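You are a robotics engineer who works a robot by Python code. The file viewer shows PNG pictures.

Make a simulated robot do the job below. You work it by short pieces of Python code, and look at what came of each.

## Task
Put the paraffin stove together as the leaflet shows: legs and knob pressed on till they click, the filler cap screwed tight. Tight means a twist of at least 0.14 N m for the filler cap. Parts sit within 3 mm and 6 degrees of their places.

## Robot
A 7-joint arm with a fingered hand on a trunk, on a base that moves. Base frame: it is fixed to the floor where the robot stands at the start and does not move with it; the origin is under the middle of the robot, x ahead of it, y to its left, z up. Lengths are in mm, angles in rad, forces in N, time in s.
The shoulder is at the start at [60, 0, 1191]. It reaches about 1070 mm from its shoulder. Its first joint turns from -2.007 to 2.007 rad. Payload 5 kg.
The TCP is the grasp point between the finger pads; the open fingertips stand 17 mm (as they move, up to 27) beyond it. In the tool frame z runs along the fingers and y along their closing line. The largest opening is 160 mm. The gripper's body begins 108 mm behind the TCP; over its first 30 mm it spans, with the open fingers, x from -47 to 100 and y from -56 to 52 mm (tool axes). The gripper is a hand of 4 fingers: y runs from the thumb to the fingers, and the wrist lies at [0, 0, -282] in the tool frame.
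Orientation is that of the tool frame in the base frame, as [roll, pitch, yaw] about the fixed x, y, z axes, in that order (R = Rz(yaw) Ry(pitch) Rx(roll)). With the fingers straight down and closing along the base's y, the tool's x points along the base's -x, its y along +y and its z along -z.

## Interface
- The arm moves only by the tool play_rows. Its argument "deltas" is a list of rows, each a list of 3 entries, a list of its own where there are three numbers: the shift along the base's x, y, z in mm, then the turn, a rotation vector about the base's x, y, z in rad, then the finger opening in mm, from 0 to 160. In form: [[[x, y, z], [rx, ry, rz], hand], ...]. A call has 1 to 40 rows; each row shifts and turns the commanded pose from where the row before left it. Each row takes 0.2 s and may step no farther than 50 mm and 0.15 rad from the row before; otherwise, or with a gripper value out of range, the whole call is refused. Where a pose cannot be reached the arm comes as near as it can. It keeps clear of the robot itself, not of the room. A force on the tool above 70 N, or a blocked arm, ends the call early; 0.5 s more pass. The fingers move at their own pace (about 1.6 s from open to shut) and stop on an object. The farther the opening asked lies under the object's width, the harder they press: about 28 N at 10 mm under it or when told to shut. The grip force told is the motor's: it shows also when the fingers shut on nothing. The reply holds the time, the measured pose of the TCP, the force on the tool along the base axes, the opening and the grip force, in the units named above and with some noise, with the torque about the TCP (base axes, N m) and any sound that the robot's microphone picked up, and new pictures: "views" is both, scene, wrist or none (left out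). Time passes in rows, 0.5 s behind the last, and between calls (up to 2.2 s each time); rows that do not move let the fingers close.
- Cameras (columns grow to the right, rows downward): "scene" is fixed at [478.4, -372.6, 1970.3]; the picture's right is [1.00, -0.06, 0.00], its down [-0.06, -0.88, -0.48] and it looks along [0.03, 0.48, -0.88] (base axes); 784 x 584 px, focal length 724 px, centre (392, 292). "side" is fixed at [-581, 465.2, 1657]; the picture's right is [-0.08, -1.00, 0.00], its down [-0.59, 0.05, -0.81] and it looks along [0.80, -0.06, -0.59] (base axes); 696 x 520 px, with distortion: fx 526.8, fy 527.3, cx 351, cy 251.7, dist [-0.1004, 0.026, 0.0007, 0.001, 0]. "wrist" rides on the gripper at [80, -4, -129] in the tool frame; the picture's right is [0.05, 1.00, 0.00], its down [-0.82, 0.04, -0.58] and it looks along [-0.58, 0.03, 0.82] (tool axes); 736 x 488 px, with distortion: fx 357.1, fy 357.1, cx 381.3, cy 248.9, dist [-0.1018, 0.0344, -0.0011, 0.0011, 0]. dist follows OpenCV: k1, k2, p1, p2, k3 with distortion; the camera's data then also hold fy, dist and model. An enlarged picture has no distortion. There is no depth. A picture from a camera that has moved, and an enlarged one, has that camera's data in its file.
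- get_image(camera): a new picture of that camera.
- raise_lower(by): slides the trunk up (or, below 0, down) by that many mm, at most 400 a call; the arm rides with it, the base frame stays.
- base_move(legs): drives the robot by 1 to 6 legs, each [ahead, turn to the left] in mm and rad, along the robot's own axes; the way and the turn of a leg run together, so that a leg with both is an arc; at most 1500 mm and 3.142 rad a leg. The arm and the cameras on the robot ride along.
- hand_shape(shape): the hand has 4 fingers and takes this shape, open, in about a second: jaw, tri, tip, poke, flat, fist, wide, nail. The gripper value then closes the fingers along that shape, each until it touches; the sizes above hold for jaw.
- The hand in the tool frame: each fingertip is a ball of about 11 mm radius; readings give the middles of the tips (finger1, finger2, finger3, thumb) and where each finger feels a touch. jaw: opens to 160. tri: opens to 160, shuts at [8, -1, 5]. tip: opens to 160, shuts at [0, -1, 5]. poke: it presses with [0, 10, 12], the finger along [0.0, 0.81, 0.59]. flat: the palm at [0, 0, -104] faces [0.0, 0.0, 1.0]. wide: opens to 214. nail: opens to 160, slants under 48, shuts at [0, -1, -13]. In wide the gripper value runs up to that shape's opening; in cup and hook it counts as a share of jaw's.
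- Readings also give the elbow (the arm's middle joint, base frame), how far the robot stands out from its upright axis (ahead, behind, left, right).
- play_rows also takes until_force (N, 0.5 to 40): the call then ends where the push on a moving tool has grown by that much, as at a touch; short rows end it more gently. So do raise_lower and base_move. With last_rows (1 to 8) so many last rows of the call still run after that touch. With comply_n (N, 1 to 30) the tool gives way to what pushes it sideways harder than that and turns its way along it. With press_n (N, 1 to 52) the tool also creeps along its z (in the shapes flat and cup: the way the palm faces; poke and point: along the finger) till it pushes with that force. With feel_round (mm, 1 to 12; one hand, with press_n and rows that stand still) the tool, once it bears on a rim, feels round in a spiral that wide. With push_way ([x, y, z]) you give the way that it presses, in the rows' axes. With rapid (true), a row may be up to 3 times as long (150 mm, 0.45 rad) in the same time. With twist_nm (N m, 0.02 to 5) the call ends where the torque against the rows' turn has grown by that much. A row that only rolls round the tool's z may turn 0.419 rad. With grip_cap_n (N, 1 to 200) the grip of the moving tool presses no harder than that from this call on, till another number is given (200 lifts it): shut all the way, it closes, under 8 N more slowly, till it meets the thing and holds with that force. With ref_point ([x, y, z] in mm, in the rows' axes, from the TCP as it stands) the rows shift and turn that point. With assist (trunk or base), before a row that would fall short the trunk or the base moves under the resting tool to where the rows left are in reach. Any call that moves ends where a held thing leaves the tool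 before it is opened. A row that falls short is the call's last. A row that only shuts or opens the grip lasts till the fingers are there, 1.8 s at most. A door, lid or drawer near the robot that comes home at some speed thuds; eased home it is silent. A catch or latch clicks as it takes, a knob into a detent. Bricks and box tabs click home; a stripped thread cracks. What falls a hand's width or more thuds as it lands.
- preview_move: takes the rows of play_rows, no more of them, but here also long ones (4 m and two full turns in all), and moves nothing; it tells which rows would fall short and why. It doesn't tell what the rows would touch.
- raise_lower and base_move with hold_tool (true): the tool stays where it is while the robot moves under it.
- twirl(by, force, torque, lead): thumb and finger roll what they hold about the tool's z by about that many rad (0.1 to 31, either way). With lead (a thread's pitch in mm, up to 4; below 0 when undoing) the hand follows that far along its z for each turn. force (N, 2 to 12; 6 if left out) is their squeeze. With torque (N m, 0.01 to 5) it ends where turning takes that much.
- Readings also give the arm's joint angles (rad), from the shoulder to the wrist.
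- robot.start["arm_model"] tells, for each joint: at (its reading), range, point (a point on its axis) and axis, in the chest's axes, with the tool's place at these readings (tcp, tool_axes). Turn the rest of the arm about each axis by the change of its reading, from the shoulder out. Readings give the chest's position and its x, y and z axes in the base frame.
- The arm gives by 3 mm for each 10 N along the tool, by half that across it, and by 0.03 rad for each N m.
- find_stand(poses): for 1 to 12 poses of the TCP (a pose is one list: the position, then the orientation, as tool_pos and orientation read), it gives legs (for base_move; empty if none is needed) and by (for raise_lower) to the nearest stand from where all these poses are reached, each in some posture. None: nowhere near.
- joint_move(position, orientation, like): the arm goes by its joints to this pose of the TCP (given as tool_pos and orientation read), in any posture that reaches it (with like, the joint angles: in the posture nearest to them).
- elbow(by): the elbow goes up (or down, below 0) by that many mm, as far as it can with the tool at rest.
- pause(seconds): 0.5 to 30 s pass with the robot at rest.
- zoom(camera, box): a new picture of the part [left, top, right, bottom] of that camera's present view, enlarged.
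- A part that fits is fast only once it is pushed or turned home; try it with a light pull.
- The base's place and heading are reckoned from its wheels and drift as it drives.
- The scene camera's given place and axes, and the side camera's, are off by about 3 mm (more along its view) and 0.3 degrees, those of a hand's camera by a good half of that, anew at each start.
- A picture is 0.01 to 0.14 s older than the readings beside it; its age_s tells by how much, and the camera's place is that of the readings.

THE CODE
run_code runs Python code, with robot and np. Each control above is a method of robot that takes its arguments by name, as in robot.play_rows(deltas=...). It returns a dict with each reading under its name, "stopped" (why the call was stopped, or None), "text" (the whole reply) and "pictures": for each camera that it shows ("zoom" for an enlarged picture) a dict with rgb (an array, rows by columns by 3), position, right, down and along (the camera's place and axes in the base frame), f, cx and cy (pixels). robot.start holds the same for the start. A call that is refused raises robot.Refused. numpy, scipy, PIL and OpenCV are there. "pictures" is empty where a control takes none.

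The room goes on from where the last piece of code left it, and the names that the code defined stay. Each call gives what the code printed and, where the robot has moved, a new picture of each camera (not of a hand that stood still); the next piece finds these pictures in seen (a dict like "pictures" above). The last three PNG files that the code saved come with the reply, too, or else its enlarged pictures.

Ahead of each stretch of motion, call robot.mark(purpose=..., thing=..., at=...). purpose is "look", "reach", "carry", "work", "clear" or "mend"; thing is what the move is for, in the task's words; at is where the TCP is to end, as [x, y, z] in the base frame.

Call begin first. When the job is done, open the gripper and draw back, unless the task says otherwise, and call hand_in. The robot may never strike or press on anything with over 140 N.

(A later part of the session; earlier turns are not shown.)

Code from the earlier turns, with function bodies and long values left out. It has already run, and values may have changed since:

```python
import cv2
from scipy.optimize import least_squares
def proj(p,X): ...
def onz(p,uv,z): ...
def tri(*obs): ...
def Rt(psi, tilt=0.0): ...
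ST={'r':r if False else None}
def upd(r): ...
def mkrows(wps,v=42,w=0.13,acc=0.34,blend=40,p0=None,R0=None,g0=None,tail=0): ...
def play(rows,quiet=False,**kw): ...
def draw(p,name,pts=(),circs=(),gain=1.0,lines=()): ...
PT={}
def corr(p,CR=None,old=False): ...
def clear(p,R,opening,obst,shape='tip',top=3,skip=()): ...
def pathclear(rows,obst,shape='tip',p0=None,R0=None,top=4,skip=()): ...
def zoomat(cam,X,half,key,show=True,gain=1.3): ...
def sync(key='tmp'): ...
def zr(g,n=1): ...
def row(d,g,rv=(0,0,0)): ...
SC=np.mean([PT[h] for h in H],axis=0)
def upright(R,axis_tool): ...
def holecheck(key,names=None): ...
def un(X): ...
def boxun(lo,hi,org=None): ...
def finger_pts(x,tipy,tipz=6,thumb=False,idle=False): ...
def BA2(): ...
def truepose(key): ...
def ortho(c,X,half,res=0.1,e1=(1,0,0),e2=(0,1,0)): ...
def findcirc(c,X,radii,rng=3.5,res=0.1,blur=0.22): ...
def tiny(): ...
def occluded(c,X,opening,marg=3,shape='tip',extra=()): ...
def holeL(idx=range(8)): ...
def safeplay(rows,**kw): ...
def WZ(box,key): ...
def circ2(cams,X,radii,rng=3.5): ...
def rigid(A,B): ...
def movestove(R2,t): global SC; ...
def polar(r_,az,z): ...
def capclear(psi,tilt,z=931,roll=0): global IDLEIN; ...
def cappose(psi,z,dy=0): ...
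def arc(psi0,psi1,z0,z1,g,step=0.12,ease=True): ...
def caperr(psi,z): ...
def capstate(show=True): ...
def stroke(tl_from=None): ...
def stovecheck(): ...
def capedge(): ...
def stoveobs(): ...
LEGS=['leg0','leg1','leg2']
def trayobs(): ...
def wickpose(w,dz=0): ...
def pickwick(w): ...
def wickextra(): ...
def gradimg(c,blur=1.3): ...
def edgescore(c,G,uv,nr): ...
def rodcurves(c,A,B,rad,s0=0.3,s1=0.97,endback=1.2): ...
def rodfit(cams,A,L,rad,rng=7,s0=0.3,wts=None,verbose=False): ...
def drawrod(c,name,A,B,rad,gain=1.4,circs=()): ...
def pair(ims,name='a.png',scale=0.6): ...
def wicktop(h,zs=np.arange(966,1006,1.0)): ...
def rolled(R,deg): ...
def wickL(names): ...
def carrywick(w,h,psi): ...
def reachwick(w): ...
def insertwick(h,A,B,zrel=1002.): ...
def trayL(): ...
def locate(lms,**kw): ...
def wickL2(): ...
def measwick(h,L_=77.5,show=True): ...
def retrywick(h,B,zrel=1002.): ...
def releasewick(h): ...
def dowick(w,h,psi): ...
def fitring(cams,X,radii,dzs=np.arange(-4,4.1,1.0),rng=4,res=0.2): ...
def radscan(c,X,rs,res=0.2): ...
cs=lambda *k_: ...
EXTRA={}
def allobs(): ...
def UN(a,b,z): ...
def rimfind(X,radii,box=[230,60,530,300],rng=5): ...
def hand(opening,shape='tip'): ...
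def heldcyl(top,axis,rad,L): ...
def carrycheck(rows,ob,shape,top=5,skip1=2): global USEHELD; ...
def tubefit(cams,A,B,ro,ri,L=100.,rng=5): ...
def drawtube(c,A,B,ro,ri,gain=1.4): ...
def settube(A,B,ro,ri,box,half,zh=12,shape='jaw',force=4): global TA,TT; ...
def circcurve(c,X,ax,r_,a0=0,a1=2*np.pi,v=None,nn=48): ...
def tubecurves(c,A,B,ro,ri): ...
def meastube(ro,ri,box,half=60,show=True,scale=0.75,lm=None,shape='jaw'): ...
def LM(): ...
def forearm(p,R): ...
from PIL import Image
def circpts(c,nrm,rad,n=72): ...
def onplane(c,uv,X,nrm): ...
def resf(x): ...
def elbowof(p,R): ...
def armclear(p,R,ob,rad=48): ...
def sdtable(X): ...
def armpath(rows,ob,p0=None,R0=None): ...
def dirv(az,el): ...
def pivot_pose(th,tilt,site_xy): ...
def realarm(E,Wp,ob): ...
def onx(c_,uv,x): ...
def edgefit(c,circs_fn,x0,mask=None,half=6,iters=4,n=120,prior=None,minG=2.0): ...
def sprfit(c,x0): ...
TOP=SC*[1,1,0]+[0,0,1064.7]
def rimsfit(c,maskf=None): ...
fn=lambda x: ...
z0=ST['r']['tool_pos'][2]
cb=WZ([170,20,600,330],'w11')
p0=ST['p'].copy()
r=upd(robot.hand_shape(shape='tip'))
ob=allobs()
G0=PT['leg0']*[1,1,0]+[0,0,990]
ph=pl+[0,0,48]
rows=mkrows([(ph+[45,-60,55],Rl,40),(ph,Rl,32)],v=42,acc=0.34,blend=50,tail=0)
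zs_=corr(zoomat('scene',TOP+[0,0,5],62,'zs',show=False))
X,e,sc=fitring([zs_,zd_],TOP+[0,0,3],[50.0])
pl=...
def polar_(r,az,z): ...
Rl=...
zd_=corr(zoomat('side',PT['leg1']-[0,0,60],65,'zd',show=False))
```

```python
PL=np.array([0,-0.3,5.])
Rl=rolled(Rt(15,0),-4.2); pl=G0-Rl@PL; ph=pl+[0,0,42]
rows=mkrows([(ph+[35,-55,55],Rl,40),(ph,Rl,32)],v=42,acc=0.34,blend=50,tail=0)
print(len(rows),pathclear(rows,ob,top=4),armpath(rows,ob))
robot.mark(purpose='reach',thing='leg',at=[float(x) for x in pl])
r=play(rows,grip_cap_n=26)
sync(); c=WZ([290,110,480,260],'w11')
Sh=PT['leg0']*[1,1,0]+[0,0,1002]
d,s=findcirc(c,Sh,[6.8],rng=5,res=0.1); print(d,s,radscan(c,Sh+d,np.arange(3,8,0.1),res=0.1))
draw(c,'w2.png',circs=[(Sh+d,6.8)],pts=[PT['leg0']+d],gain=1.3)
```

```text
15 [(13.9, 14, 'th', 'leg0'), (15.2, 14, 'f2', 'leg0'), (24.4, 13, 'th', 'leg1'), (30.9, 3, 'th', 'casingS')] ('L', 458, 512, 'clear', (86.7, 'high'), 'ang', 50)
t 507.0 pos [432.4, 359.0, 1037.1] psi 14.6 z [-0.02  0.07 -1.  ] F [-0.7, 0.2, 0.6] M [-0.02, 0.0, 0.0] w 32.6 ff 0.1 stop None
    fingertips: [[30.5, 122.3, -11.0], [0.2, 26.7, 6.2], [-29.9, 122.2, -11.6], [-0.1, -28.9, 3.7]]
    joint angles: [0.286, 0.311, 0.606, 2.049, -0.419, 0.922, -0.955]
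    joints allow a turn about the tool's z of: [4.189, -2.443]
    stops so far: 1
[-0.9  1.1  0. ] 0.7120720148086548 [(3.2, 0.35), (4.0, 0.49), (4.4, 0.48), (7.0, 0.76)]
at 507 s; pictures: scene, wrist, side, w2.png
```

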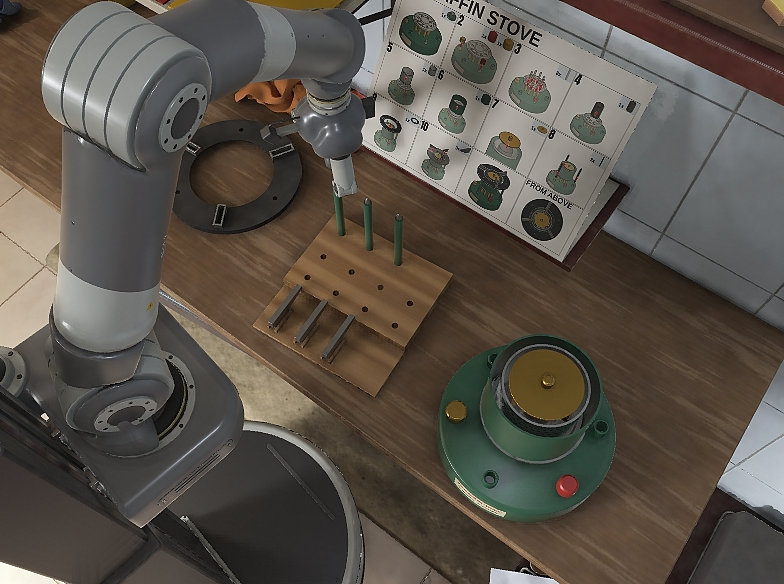

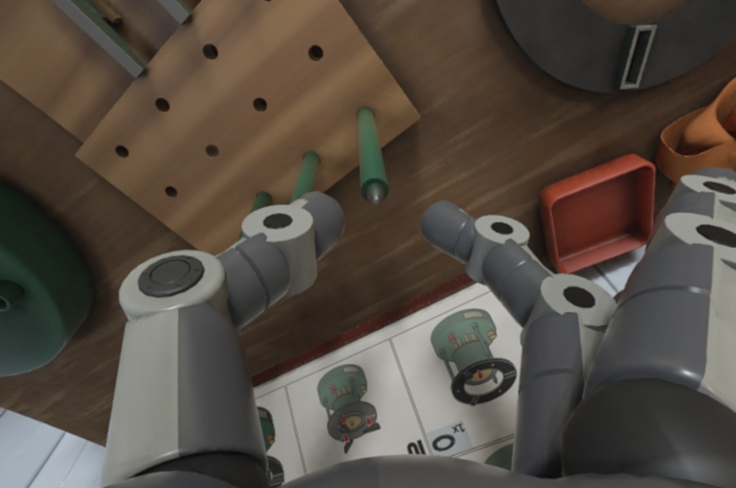

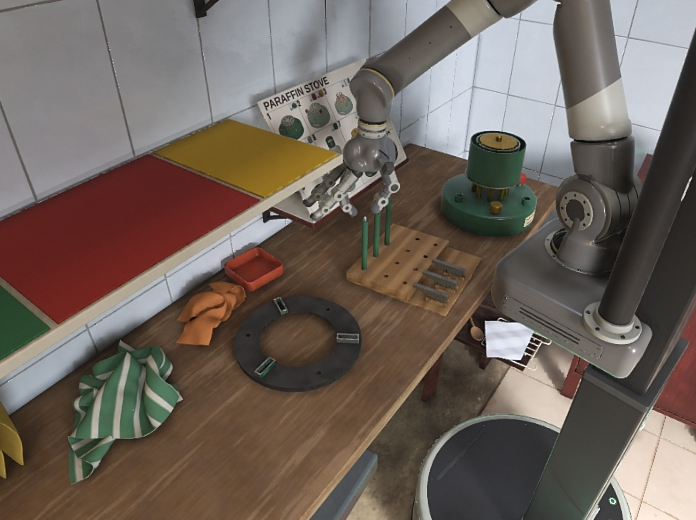

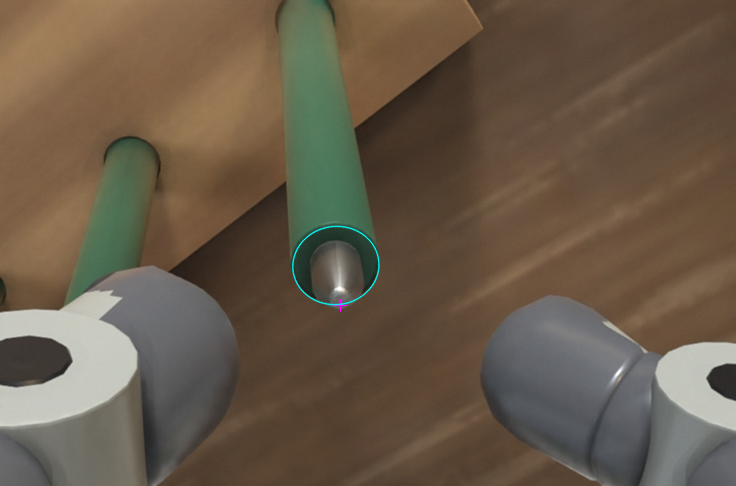

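```python
n_=locate(trayL())
c=WZ([290,110,480,260],'w11')
d,s=findcirc(c,Sh,[7.0],rng=5,res=0.1); print(d,s)
dd=G0+d-ST['R']@PL-ST['p']; print(dd)
rows=mkrows([(ST['p']+[dd[0],dd[1],-16],None,30),(ST['p']+dd,None,26)],v=14,acc=0.5,blend=6,tail=1)
r=play(rows)
n_=locate(trayL())
c=WZ([290,150,480,300],'w11')
d,s=findcirc(c,Sh,[7.0],rng=5,res=0.1); print(d,s,'leg axis in tool',ST['R'].T@(G0+d-ST['p']))
draw(c,'w2.png',circs=[(Sh+d,7)],pts=[PT['leg0']+d],gain=1.3)
```

```text
locate [ 1.68 -0.55 -0.6  -0.21 -0.62  2.51] [('holew0', 0.97, 0.12), ('holew1', 0.96, 0.1), ('holew2', 0.91, 0.07), ('holew3', 0.96, 0.09), ('holew5', 0.95, 0.01), ('holew6', 0.97, 0.12), ('holew7', 0.96, 0.18)]
[0.4 0.5 0. ] 0.7552776336669922
[ -0.44  -1.32 -41.09]
t 508.7 pos [430.6, 357.5, 997.3] psi 14.7 z [-0.02  0.07 -1.  ] F [0.1, 0.5, -1.0] M [0.0, 0.01, 0.02] w 24.6 ff 0.1 stop None
    fingertips: [[30.3, 122.3, -12.9], [-0.8, 22.8, 7.2], [-30.3, 123.6, -14.8], [0.2, -26.2, 5.2]]
    joint angles: [0.251, 0.38, 0.572, 2.084, -0.447, 0.808, -0.876]
    joints allow a turn about the tool's z of: [6.109, -2.443]
    stops so far: 1
locate [ 0.91 -0.04 -2.15  0.67  0.14  1.78] [('holew0', 0.97, 0.08), ('holew1', 0.95, 0.15), ('holew2', 0.91, 0.12), ('holew3', 0.95, 0.13), ('holew5', 0.95, 0.04), ('holew6', 0.97, 0.15), ('holew7', 0.96, 0.21)]
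[0.2 0.6 0. ] 0.6366575956344604 leg axis in tool [ 0.03 -0.93  5.46]
at 509 s; pictures: scene, wrist, side, t.png, w2.png
```

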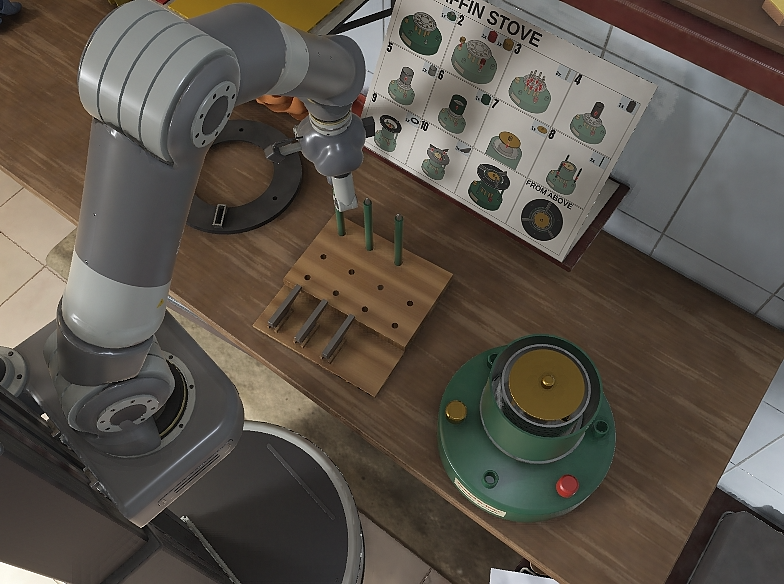

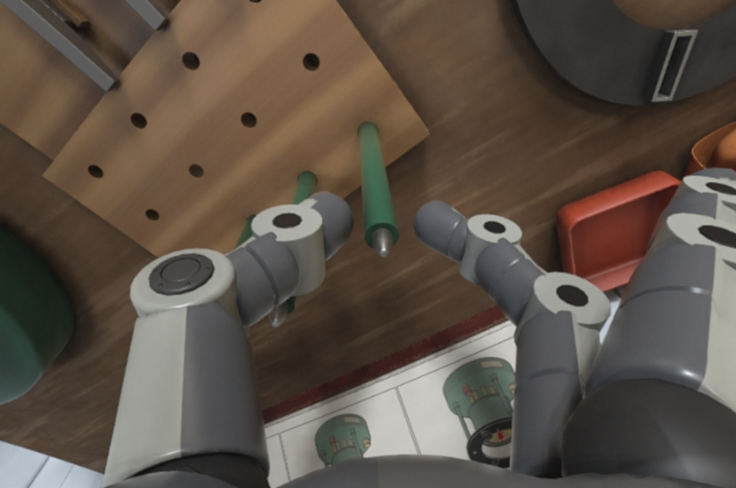

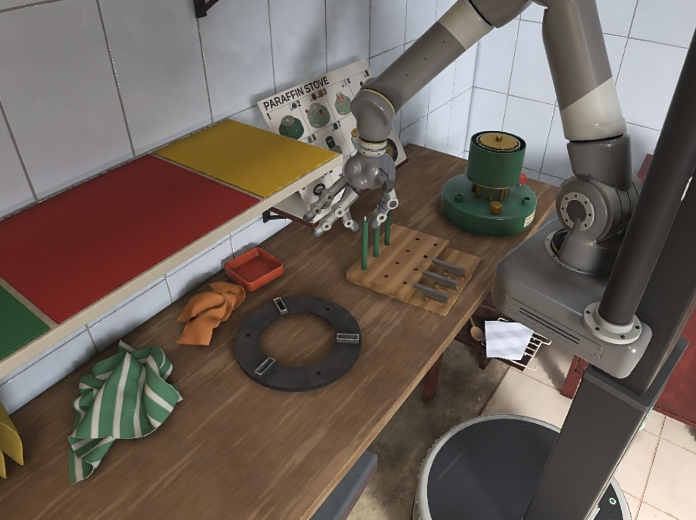

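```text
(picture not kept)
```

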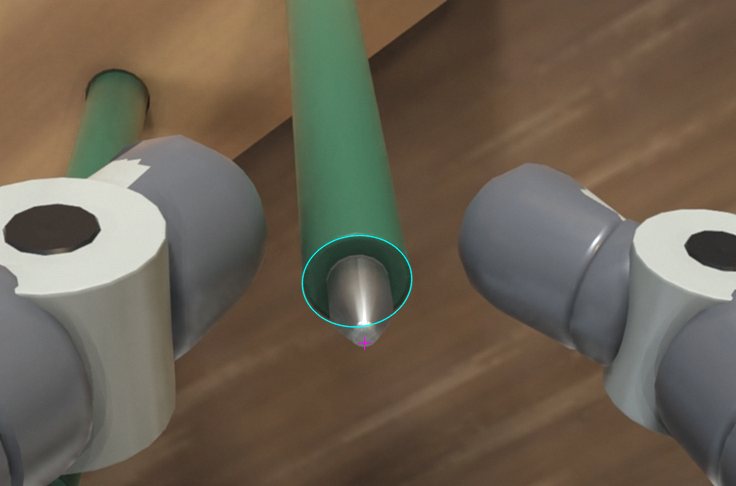

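```python
r=play(zr(0,2),grip_cap_n=18,quiet=True); print(r['grip_width'],r['finger_force'])
Rg=ST['R'].copy(); pg=ST['p'].copy()
robot.mark(purpose='carry',thing='leg',at=[float(x) for x in PT['sockA']*[1,1,0]+[0,0,1055]])
rows=mkrows([(pg+[0,0,42],None,0)],v=12,acc=0.4)
r=play(rows,until_force=12)
n_=locate(trayL(),verbose=True)
c=WZ([300,90,470,290],'w11')
zd_=corr(zoomat('side',PT['leg0']-[0,0,50],70,'zd',show=False))
zs_=corr(zoomat('scene',PT['leg0']-[0,0,60],65,'zs',show=False))
for c_,nm in ((c,'a'),(zd_,'b'),(zs_,'c')): draw(c_,nm+'.png',gain=1.3)
```

```text
9.7 18.1
t 512.6 pos [432.0, 357.1, 1039.3] psi 14.7 z [-0.01  0.07 -1.  ] F [0.6, -0.2, -0.8] M [-0.02, -0.02, 0.02] w 9.7 ff 18.1 stop None
    fingertips: [[29.2, 101.8, 1.9], [-0.1, 15.3, 5.2], [-30.6, 94.2, 4.8], [0.1, -16.4, 4.9]]
    touch: [-, [-0.2, 7.4, 5.5], -, [1.4, -6.5, 3.9]]
    joint angles: [0.286, 0.304, 0.602, 2.053, -0.412, 0.92, -0.962]
    joints allow a turn about the tool's z of: [4.189, -2.443]
    stops so far: 1
locate [ 1.16 -0.42 -0.94 -0.   -0.23  1.13] [('holew0', 0.97, 0.08), ('holew1', 0.96, 0.04), ('holew2', 0.91, 0.11), ('holew3', 0.96, 0.18), ('holew5', 0.96, 0.05), ('holew6', 0.97, 0.11), ('holew7', 0.96, 0.17)]
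at 513 s; pictures: scene, wrist, side, a.png, b.png, c.png
```

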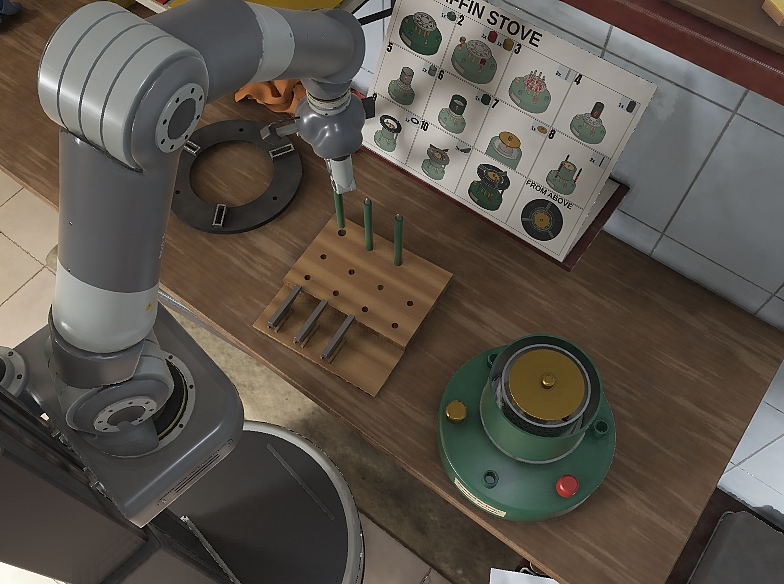

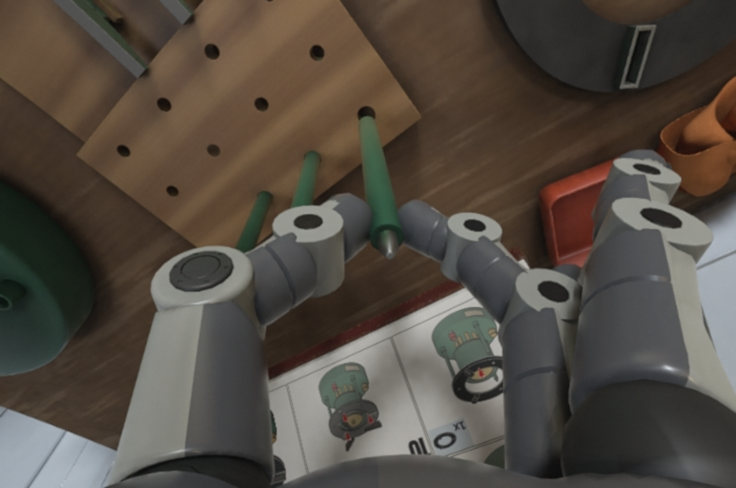

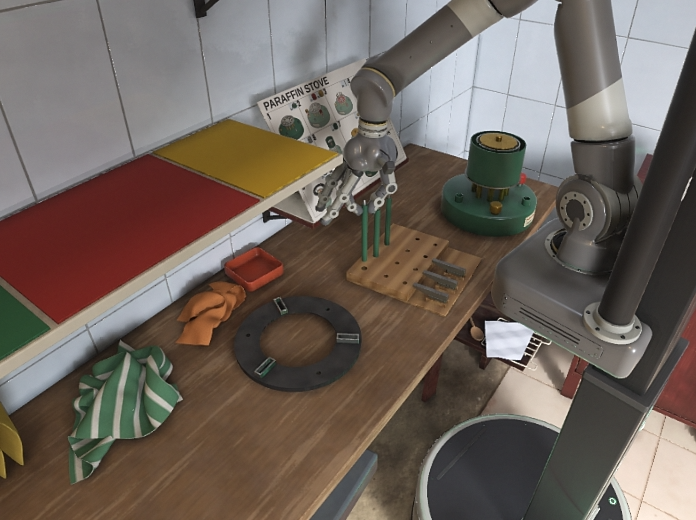

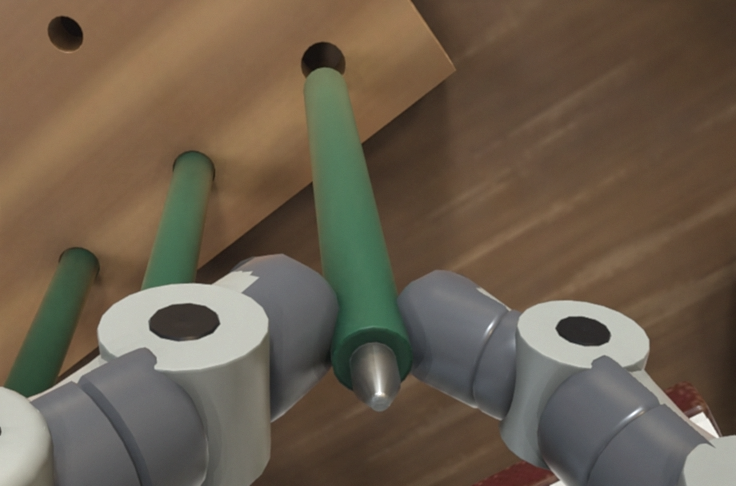

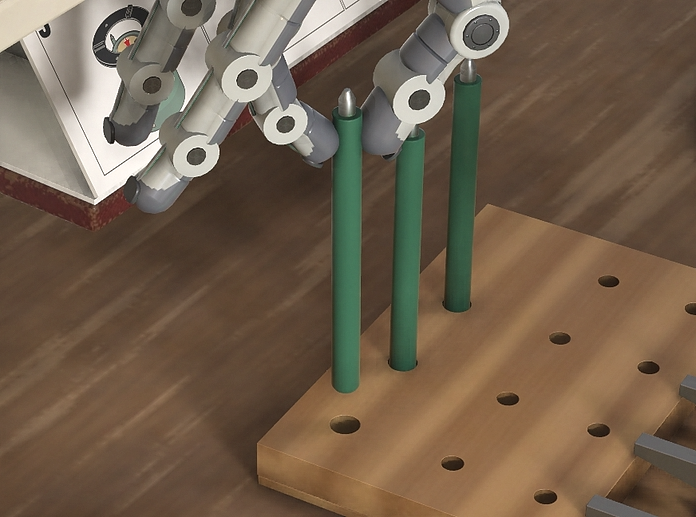

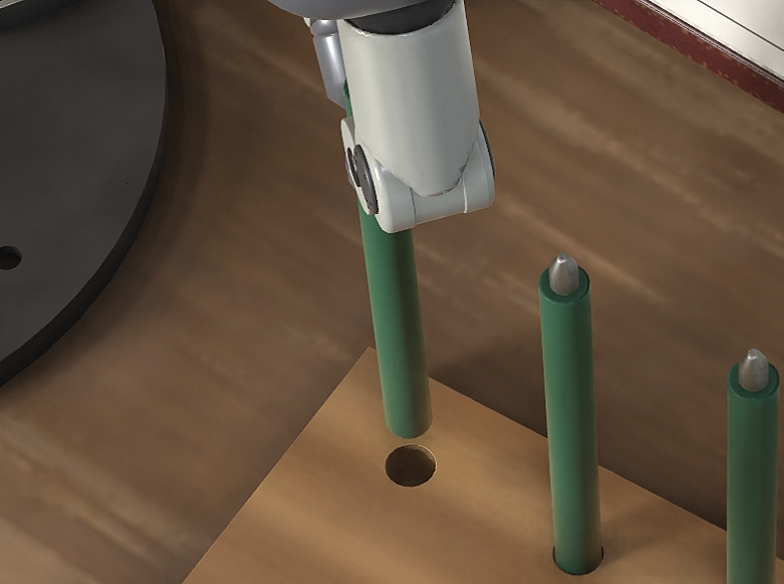

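```python
A0=ST['p']+ST['R']@np.array([0,0.3,5.4])+[0,0,12]
for L_ in (153,155,157):
  for cams in ((c,zd_),(c,zs_),(zd_,zs_)):
    A_,B_,sc=rodfit(cams,A0,L_,7.0,rng=3,s0=0.35)
    print(L_,A_-A0,(B_-A0).round(2),sc)
Bx,e=tri((zd_,(345,386)),(zs_,(409,420))); print(Bx-A0,e)
```

```text
153 [-0.37  0.58  0.  ] [   0.05   -1.3  -153.91] [0.74 0.69 0.79 0.64 0.83 0.76]
153 [-0.34  0.6   0.  ] [   0.27   -1.21 -154.33] [0.74 0.69 0.79 0.82 0.65 0.77]
153 [-0.11 -0.38  0.  ] [   0.13   -1.53 -154.64] [0.74 0.82 0.82 0.81 0.67 0.78]
155 [-0.41  0.55  0.  ] [   0.31   -1.23 -154.74] [0.74 0.68 0.79 0.62 0.82 0.83]
155 [-0.36  0.65  0.  ] [   0.35   -1.13 -154.9 ] [0.74 0.7  0.79 0.82 0.65 0.8 ]
155 [-0.18 -0.41  0.  ] [   0.23   -1.5  -154.95] [0.74 0.82 0.83 0.81 0.67 0.77]
157 [-0.47  0.65  0.  ] [   0.58   -1.22 -155.63] [0.74 0.68 0.79 0.59 0.82 0.83]
157 [-0.34  0.4   0.  ] [   0.46   -0.78 -155.75] [0.72 0.7  0.78 0.82 0.63 0.79]
157 [-0.22 -0.47  0.  ] [   0.28   -1.41 -155.32] [0.73 0.83 0.83 0.82 0.68 0.75]
[   0.24   -1.01 -154.76] [0.19, 0.19]
at 513 s; pictures: none, as the robot has not moved
```

```python
LA=ST['R'].T@(A0+[-0.3,0.3,0]-ST['p']); LB=ST['R'].T@(A0+[0.3,-1.3,-155]-ST['p']); print(LA,LB)
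LEGS.remove('leg0'); ob=allobs()
def legaxis(): a=LA-LB; return a/np.linalg.norm(a)
def legpose(sock,psi,h):
    R=upright(rolled(Rt(psi,0),-4.2),legaxis()); R=upright(R,legaxis()); return PT[sock]+[0,0,h]-R@LB,R
def heldleg(): return np.array([list(LB+legaxis()*l)+[7] for l in np.linspace(7,165,24)])
HELD=heldleg(); IDLEIN=True
pa,Ra=legpose('sockA',48,7)
p0=ST['p'].copy()
rows=mkrows([(p0+[-12,-35,55],None,0),(UN(420,345,1118),Ra,0),(pa+[0,0,32],Ra,0),(pa,Ra,0)],v=36,acc=0.28,blend=50,tail=0)
USEHELD=True; print(len(rows),pathclear([[a,b,10] for a,b,_ in rows],ob,top=8),armpath(rows,ob),pa); USEHELD=False
```

```text
[ 0.15  1.55 -6.54] [  0.79 -11.59 147.91]
20 [(6.7, 19, 'held', 'sockA'), (20.6, 17, 'held', 'plate'), (23.1, 19, 'th', 'casingS'), (23.3, 19, 'f2', 'casingS'), (24.7, 19, 'held', 'tank'), (25.0, 0, 'held', 'upper'), (25.1, 16, 'held', 'casingS'), (29.0, 16, 'held', 'ridge')] ('L', 410, 527, 'clear', (98.4, 'high'), 'ang', 50) [ 636.24 -117.11 1078.06]
at 513 s; pictures: none, as the robot has not moved
```

```python
r=play(rows)
def legmeas(sock,extra_cams=('scene',),show=True):
    global LA,LB
    sync(); S=PT[sock]
    c=zoomat('wrist',S+[0,0,4],62,'w11',show=False); c=corr(c)
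    ds,ss=findcirc(c,S,(7.2,11.2),rng=5,res=0.1)
    cw=WZ([300,70,470,290],'w12')
    A=ST['p']+ST['R']@LA; B=ST['p']+ST['R']@LB
    A_,B_,sc=rodfit([c],A,A[2]-B[2],7.0,rng=4,s0=0.45)
    print('wrist: socket d',ds[:2],round(ss,2),'foot-socket',(B_-S-ds).round(2),'foot moved in hand',(B_-B).round(2),sc)
    ims=[drawrod(c,'',A_,B_,7.0)]; out={'wrist':B_-S-ds}
    cams=[];Ss=[]
    for cam in extra_cams:
        z=corr(zoomat(cam,S+[0,0,25],{'scene':45,'side':30}[cam],'z'+cam,show=False)); d_,s_=findcirc(z,S,(7.2,11.2),rng=3,res=0.1)
        A2,B2,sc2=rodfit([z],A,A[2]-B[2],7.0,rng=4,s0=0.6)
        print(cam,': socket d',d_[:2],round(s_,2),'foot-socket',(B2-S-d_).round(2),sc2); out[cam]=B2-S-d_; ims.append(drawrod(z,'',A2,B2,7.0))
    tiny()
    if show:
        Image.fromarray(np.concatenate([im[:488,im.shape[1]//2-170:im.shape[1]//2+170] for im in ims],1)).save('w2.png')
    return out,c,ds,(A_,B_)
out,c,ds,(A_,B_)=legmeas('sockA',('scene','side'))
print(radscan(c,PT['sockA']+ds,np.arange(5.5,12.5,0.1),res=0.1))
```

```text
t 516.8 pos [636.7, -118.9, 1077.8] psi 47.9 z [-0.07  0.06 -1.  ] F [-0.6, 0.0, 0.1] M [-0.01, -0.01, -0.02] w 9.7 ff 18.2 stop None
    fingertips: [[29.2, 101.8, 1.9], [-0.4, 14.1, 6.7], [-30.3, 94.7, 4.8], [0.1, -16.4, 4.9]]
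    touch: [-, [0.5, 7.2, 5.0], -, [0.5, -6.6, 4.2]]
    joint angles: [0.979, 0.291, 0.079, 1.887, -0.316, 1.222, -2.957]
    joints allow a turn about the tool's z of: [6.283, 0.0]
    stops so far: 1
wrist: socket d [0.3 0.7] 0.35 foot-socket [-0.59 -2.33  7.  ] foot moved in hand [ 0.18  0.55 -0.35] [0.88 0.48 0.88]
scene : socket d [-1.  -0.5] 0.05 foot-socket [2.91 1.56 7.1 ] [0.65 0.48 0.37]
side : socket d [-0.9  0.4] 0.37 foot-socket [-3.04 -0.22  7.46] [0.88 0.7  0.58]
Traceback (most recent call last):
  File "code149", line 21, in <module>
    out,c,ds,(A_,B_)=legmeas('sockA',('scene','side'))
                     ~~~~~~~^^^^^^^^^^^^^^^^^^^^^^^^^^
  File "code149", line 19, in legmeas
    Image.fromarray(np.concatenate([im[:488,im.shape[1]//2-170:im.shape[1]//2+170] for im in ims],1)).save('w2.png')
                    ~~~~~~~~~~~~~~^^^^^^^^^^^^^^^^^^^^^^^^^^^^^^^^^^^^^^^^^^^^^^^^^^^^^^^^^^^^^^^^^^
ValueError: all the input array dimensions except for the concatenation axis must match exactly, but along dimension 0, the array at index 0 has size 486 and the array at index 1 has size 488
at 517 s; pictures: scene, wrist, side, t.png
```

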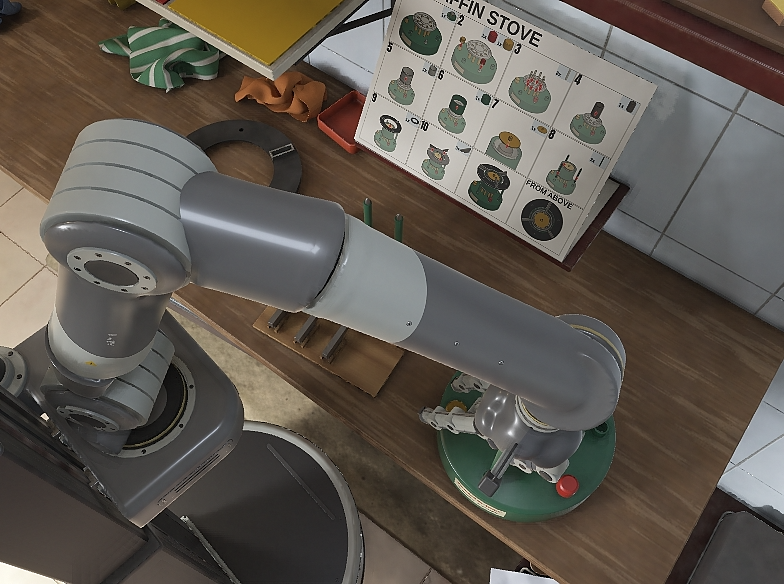

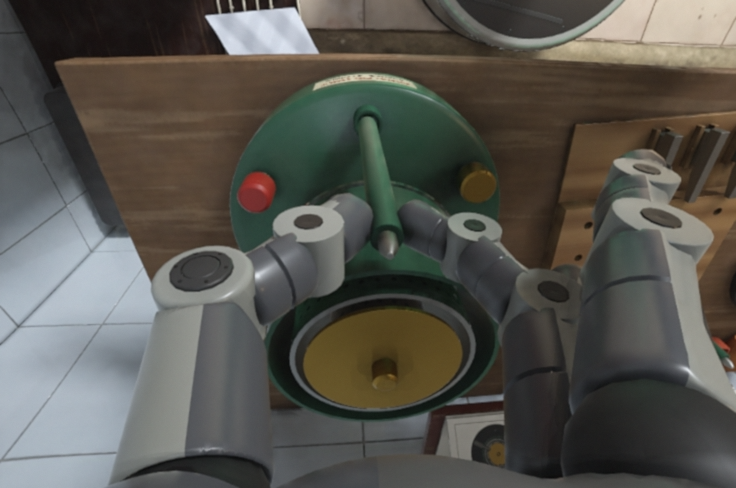

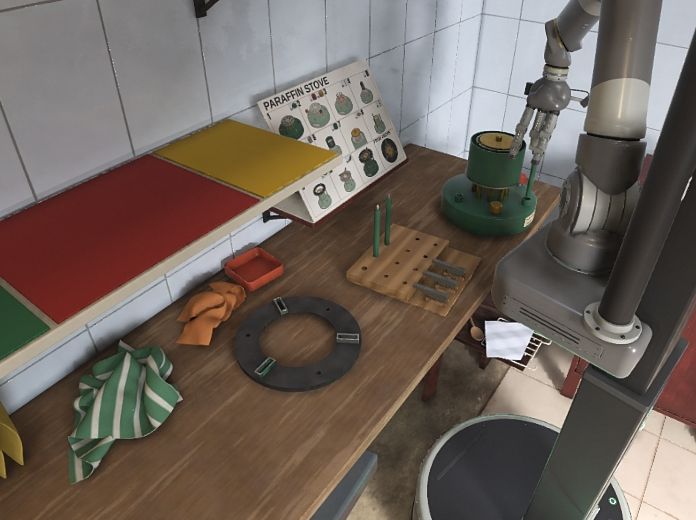

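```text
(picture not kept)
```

```python
S=PT['sockA']
c=corr(zoomat('wrist',S+[0,0,4],61,'w11',show=False)); z=corr(zoomat('side',S+[0,0,15],20,'zside',show=False))
def big(c_,X,half=110,gain=2.0,sc=3):
    uv=proj(c_,X); x0=int(np.clip(uv[0]-half,0,c_['rgb'].shape[1]-2*half)); y0=int(np.clip(uv[1]-half,0,c_['rgb'].shape[0]-2*half))
    q=dict(c_); q['rgb']=cv2.resize(np.clip(c_['rgb'][y0:y0+2*half,x0:x0+2*half]*gain,0,255).astype(np.uint8),None,fx=sc,fy=sc,interpolation=cv2.INTER_CUBIC)
    q['f']=c_['f']*sc; q['cx']=(c_['cx']-x0)*sc; q['cy']=(c_['cy']-y0)*sc
    if 'fy' in q: q['fy']=c_['fy']*sc
    return q
cb=big(c,S+[0,0,4]); zb=big(z,S+[0,0,4],half=165,sc=2,gain=1.6)
draw(cb,'a.png'); draw(zb,'b.png')
print(c['f'],z['f'])
```

```text
2057.7 7543.8
at 517 s; pictures: a.png, b.png
```

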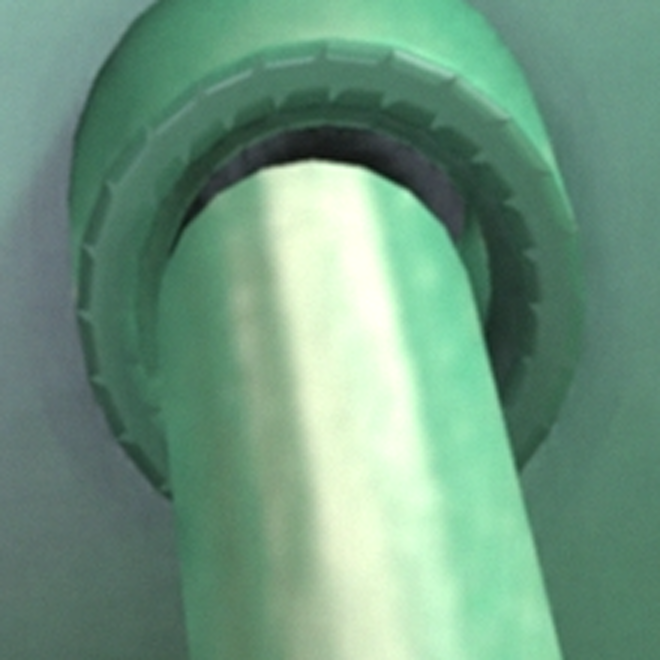

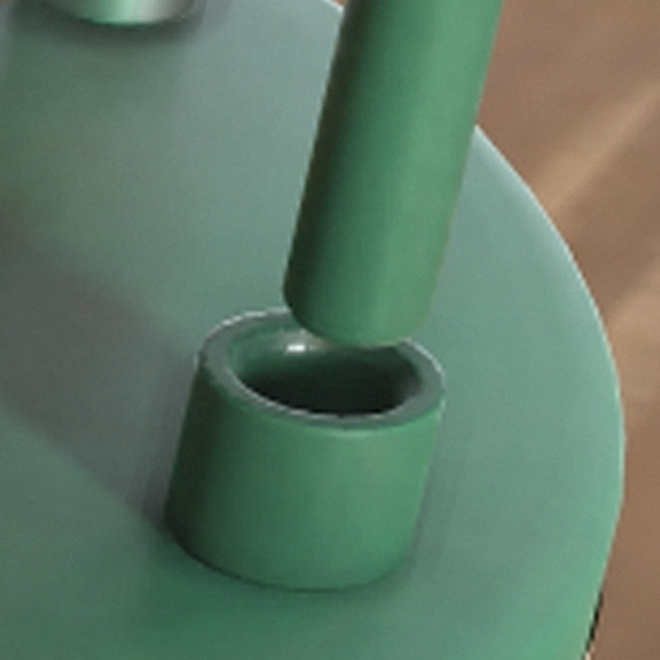

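```python
def fitc(c_,pts,zz,rad=None):
    Q=np.array([onz(c_,uv,zz)[:2] for uv in pts]); m=Q.mean(0)
    if rad is None: s=least_squares(lambda x:np.linalg.norm(Q-x[:2],axis=1)-x[2],[*m,10]); return s.x
    v=(np.array(c_['position'])[:2]-m); v/=np.linalg.norm(v)
    s=least_squares(lambda x:np.linalg.norm(Q-x,axis=1)-rad,m-4*v); return s.x
sw=fitc(cb,[(78,300),(97,200),(147,127),(207,78),(330,41),(457,73),(552,178),(584,300),(550,427),(118,437)],S[2])
ss=fitc(zb,[(197,358),(225,322),(280,309),(420,345),(445,385),(420,420),(350,430),(270,420),(213,390)],S[2]); print(sw-[*S[:2],0],ss-[*S[:2],0])
for h in (6,7,8,9,10,11):
    lw=fitc(cb,[(160,295),(175,250),(215,188),(310,158),(400,183),(465,255)],S[2]+h,7.0); ls=fitc(zb,[(284,295),(300,323),(335,341),(375,347),(412,338),(432,316)],S[2]+h,7.0)
    print(h,lw-sw[:2],ls-ss[:2])
```

```text
[-0.19  0.17 11.39] [-0.52  0.4  11.62]
6 [ 0.03 -1.48] [ 1.08 -2.78]
7 [-0.1 -1.7] [-0.58 -1.98]
8 [-0.23 -1.92] [-2.24 -1.17]
9 [-0.36 -2.15] [-3.9  -0.37]
10 [-0.5  -2.37] [-5.56  0.44]
11 [-0.63 -2.59] [-7.22  1.24]
at 517 s; pictures: none, as the robot has not moved
```

```python
z0=ST['r']['tool_pos'][2]
rows=[row([0.1,1.7,-1],0),row([0,0,-2],0)]+[row([0,0,z],0) for z in (-2.5,-2.5,-3,-3,-3,-2.5,-2,-2,-2)]
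r=play(rows,until_force=5)
print('sank',z0-r['tool_pos'][2])
z=corr(zoomat('side',S+[0,0,15],20,'zside',show=False)); draw(big(z,S+[0,0,4],half=165,sc=2,gain=1.6),'b.png')
```

```text
t 519.4 pos [635.8, -115.9, 1055.5] psi 48.0 z [-0.07  0.05 -1.  ] F [-0.2, 0.4, 3.1] M [0.01, 0.0, 0.0] w 10.3 ff 18.3 stop None
    fingertips: [[29.2, 101.8, 1.9], [-0.1, 15.2, 5.9], [-30.3, 94.7, 4.8], [0.2, -16.7, 2.4]]
    touch: [-, [0.6, 7.3, 5.3], -, [-0.2, -6.8, 3.7]]
    joint angles: [0.972, 0.321, 0.08, 1.911, -0.295, 1.154, -2.929]
    joints allow a turn about the tool's z of: [6.283, -0.175]
    stops so far: 1
sank 22.299999999999955
at 519 s; pictures: scene, wrist, side, b.png
```

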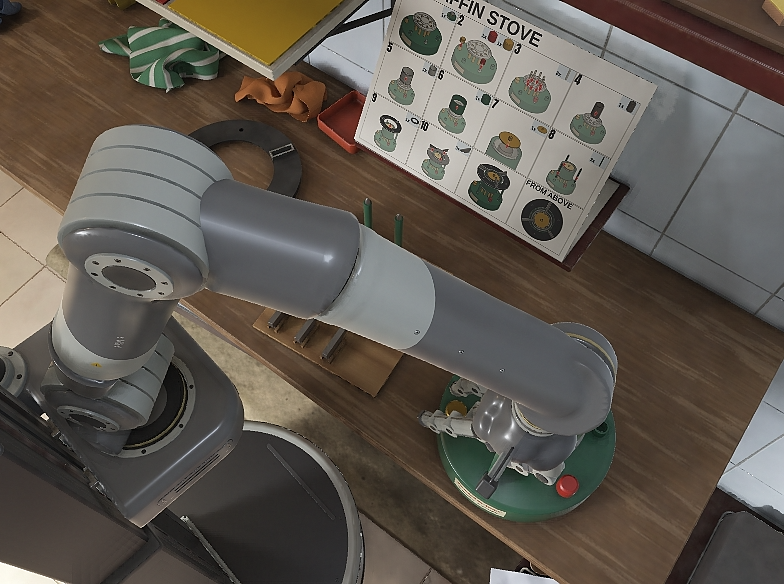

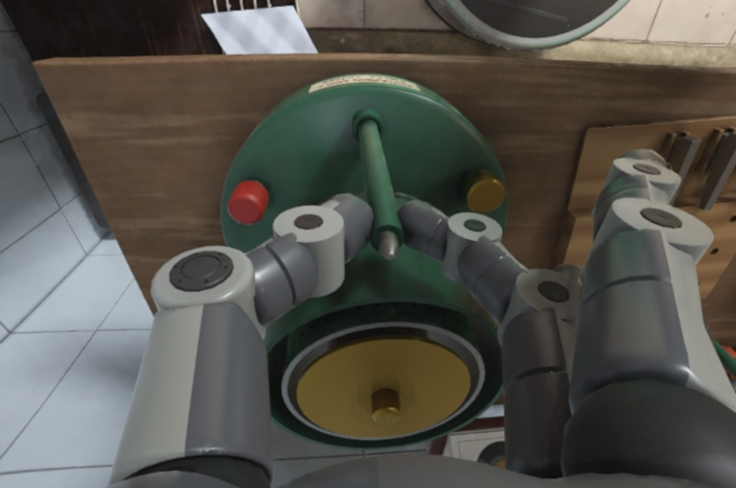

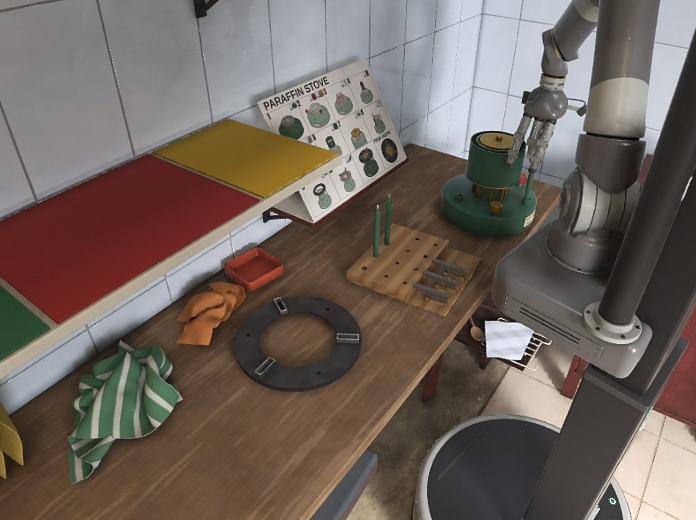

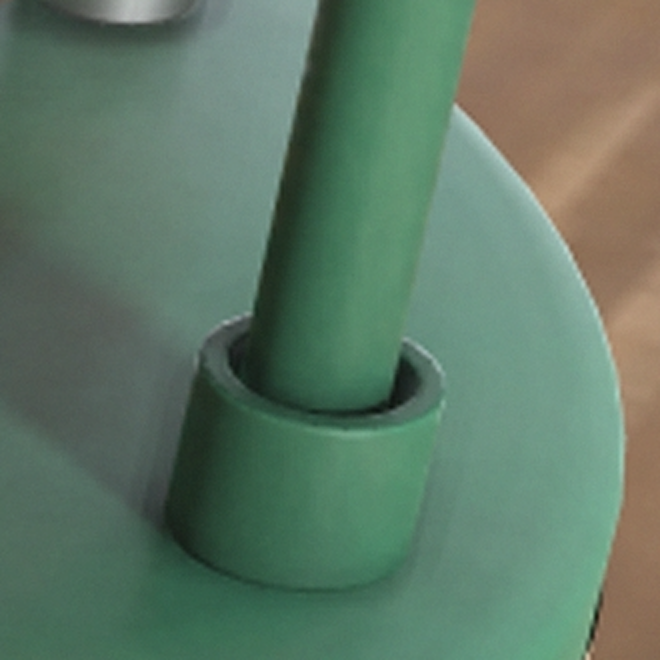

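```python
robot.mark(purpose='work',thing='leg',at=[float(x) for x in ST['p']-[0,0,4]])
z1=ST['r']['tool_pos'][2]
r=play([row([0,0,-1.5],0)]*7,until_force=18)
print('sank',z1-r['tool_pos'][2])
z=corr(zoomat('side',S+[0,0,85],50,'zside',show=False)); draw(z,'b.png',circs=[(S*[1,1,0]+[0,0,1060],7)],gain=1.3)
```

```text
t 521.6 pos [636.0, -117.0, 1053.2] psi 47.7 z [-0.06  0.06 -1.  ] F [-1.1, -1.1, 3.5] M [0.03, 0.04, 0.05] w 11.3 ff 18.0 stop stopped in row 7: the force on the tool changed by as much as was asked; the commanded pose now lies on the row's line, as far along as the tool got
    fingertips: [[29.2, 101.8, 1.9], [-0.1, 15.2, 5.9], [-30.3, 94.7, 4.8], [0.2, -16.7, 2.4]]
    touch: [-, [0.0, 7.7, 5.7], -, [0.8, -6.1, 4.3]]
    joint angles: [0.974, 0.321, 0.079, 1.915, -0.291, 1.143, -2.927]
    joints allow a turn about the tool's z of: [6.283, -0.175]
    heard: snap
    stops so far: 1
    stopped in row 7: the force on the tool changed by as much as was asked; the commanded pose now lies on the row's line, as far along as the tool got
sank 2.2999999999999545
at 522 s; pictures: scene, wrist, side, b.png
```

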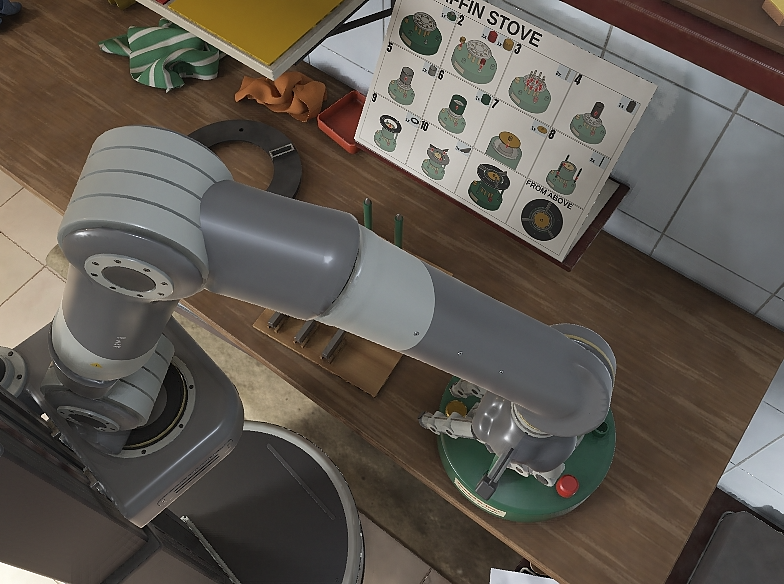

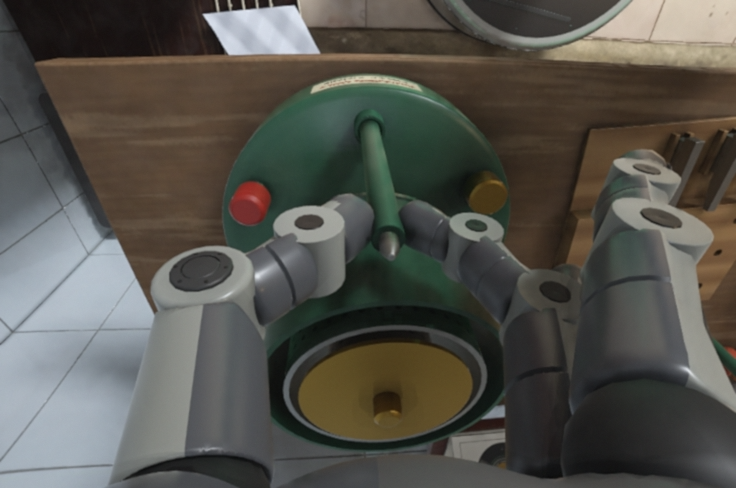

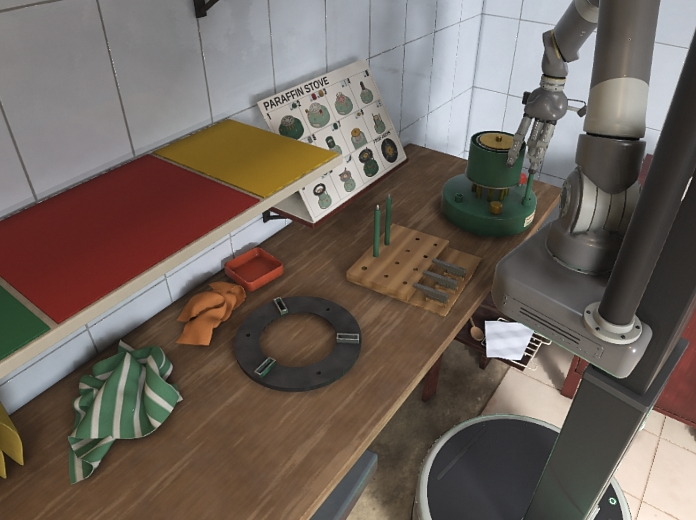

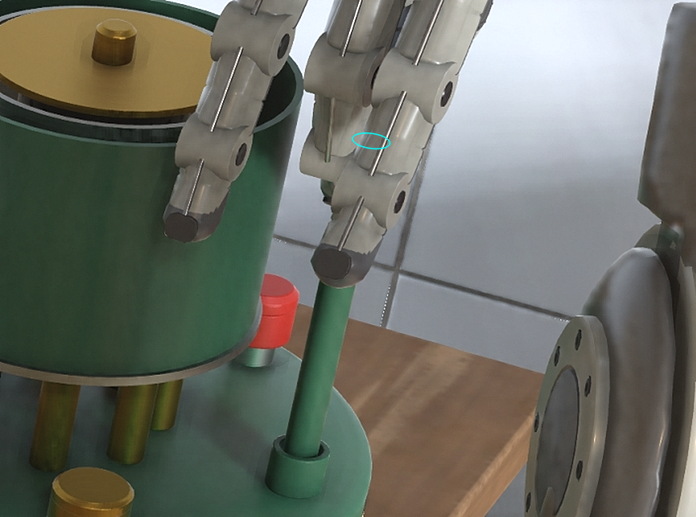

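```python
z1=ST['r']['tool_pos'][2]
r=play([row([0,0,1.0],0)]*5,until_force=7,quiet=True); print('pull: rose',round(r['tool_pos'][2]-z1,1),r['contact_force'],r['stopped'])
r2=upd(robot.pause(seconds=0.5)) if False else None
print([l for l in r['text'].split('\n') if l.startswith(('heard','mean','touch'))])
z=corr(zoomat('side',S+[0,0,85],50,'zside',show=False)); tiny()
```

```text
pull: rose 0.5 [2.2, -2.4, -4.4] None
['touch: [-, [-0.1, 7.4, 4.5], -, [1.5, -6.8, 4.6]]']
at 523 s; pictures: scene, wrist, side, t.png
```

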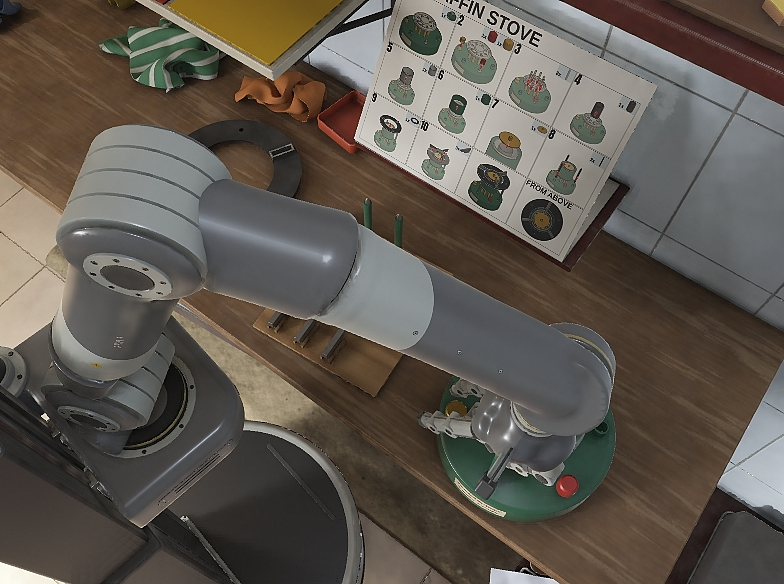

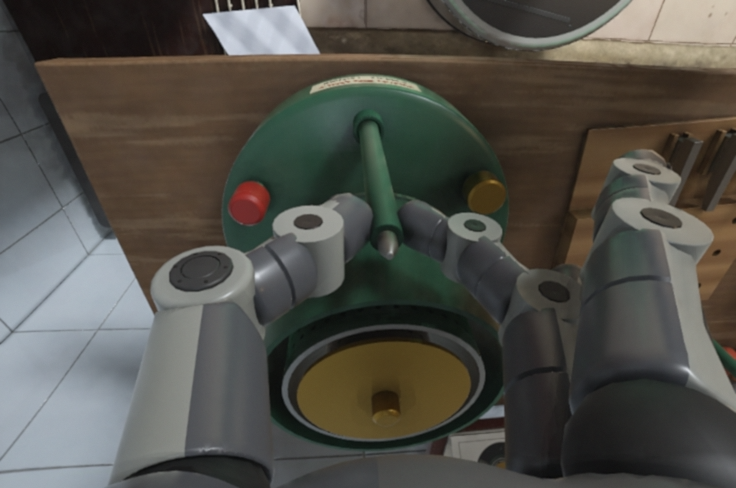

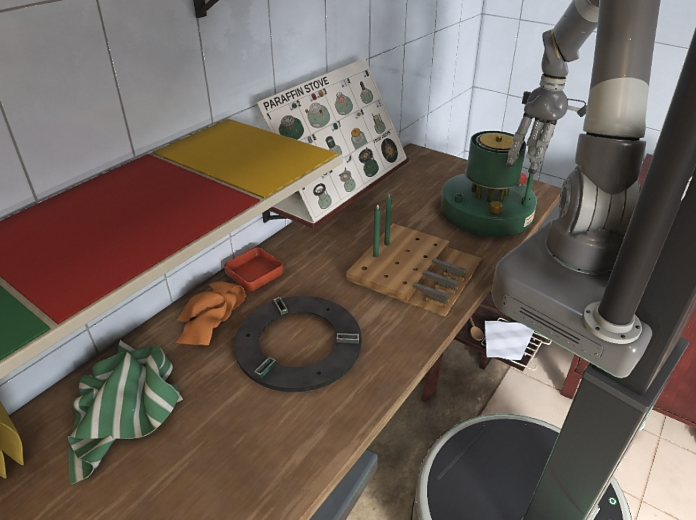

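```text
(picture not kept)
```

```python
HELD=None; IDLEIN=False; sync()
EXTRA['legA']=(PT['sockA'].copy(),7,905,1074); ob=allobs()
def legtarget(leg,psi):
    R=rolled(Rt(psi,0),-4.2); G=PT[leg]*[1,1,0]+[0,0,990]; return G,G-R@PL,R
G1,pl,Rl=legtarget('leg1',14); ph=pl+[0,0,42]; p0=ST['p'].copy()
robot.mark(purpose='clear',thing='leg',at=[float(x) for x in p0+[0,0,55]])
rows0=[row([0,0,-1],26),row([0,0,0],30)]+mkrows([(p0+[0,0,44],None,32)],g0=30,v=18,acc=0.5)
r=play(rows0,quiet=True); sync(); p1=ST['p'].copy()
rows=mkrows([(p1+[-20,18,20],None,32),(ph+[25,-55,55],Rl,32),(ph,Rl,32)],v=42,acc=0.34,blend=45)
print(len(rows),pathclear(rows,ob,top=4),armpath(rows,ob),clear(pl,Rl,30,ob,top=5))
robot.mark(purpose='reach',thing='leg',at=[float(x) for x in pl])
r=play(rows)
def legsight(leg):
    locate(trayL(),verbose=False); Sh=PT[leg]*[1,1,0]+[0,0,1002]
    c=WZ([290,120,480,290],'w11'); d,s=findcirc(c,Sh,[7.0],rng=5,res=0.1); G=PT[leg]*[1,1,0]+[0,0,990]+d
    print('leg off',d,round(s,2),'axis in tool',(ST['R'].T@(G-ST['p'])).round(2)); draw(c,'w2.png',circs=[(Sh+d,7)],gain=1.3); return G,s
G,s=legsight('leg1')
```

```text
15 [(13.9, 14, 'th', 'leg1'), (15.3, 14, 'f2', 'leg1'), (17.1, 0, 'th', 'legA'), (19.9, 0, 'f2', 'legA')] ('L', 454, 525, 'clear', (90.6, 'high'), 'ang', 51) [(7.3, 'f2', 'leg1'), (7.7, 'th', 'leg1'), (15.4, 'f3', 'leaf'), (19.2, 'th', 'leg2'), (27.5, 'f3', 'ledge')]
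t 529.8 pos [477.6, 322.7, 1036.3] psi 14.3 z [-0.02  0.08 -1.  ] F [0.3, -0.4, 0.0] M [-0.05, 0.0, 0.04] w 31.3 ff 0.0 stop None
    fingertips: [[30.4, 125.9, -14.9], [-0.4, 25.8, 5.7], [-30.4, 124.5, -14.9], [-0.2, -27.5, 4.2]]
    joint angles: [0.25, 0.29, 0.41, 2.049, -0.304, 0.911, -1.171]
    joints allow a turn about the tool's z of: [6.283, -2.269]
    stops so far: 1
leg off [0.7 0.6 0. ] 0.72 axis in tool [-2.63 -4.66 43.94]
at 530 s; pictures: scene, wrist, side, t.png, w2.png
```

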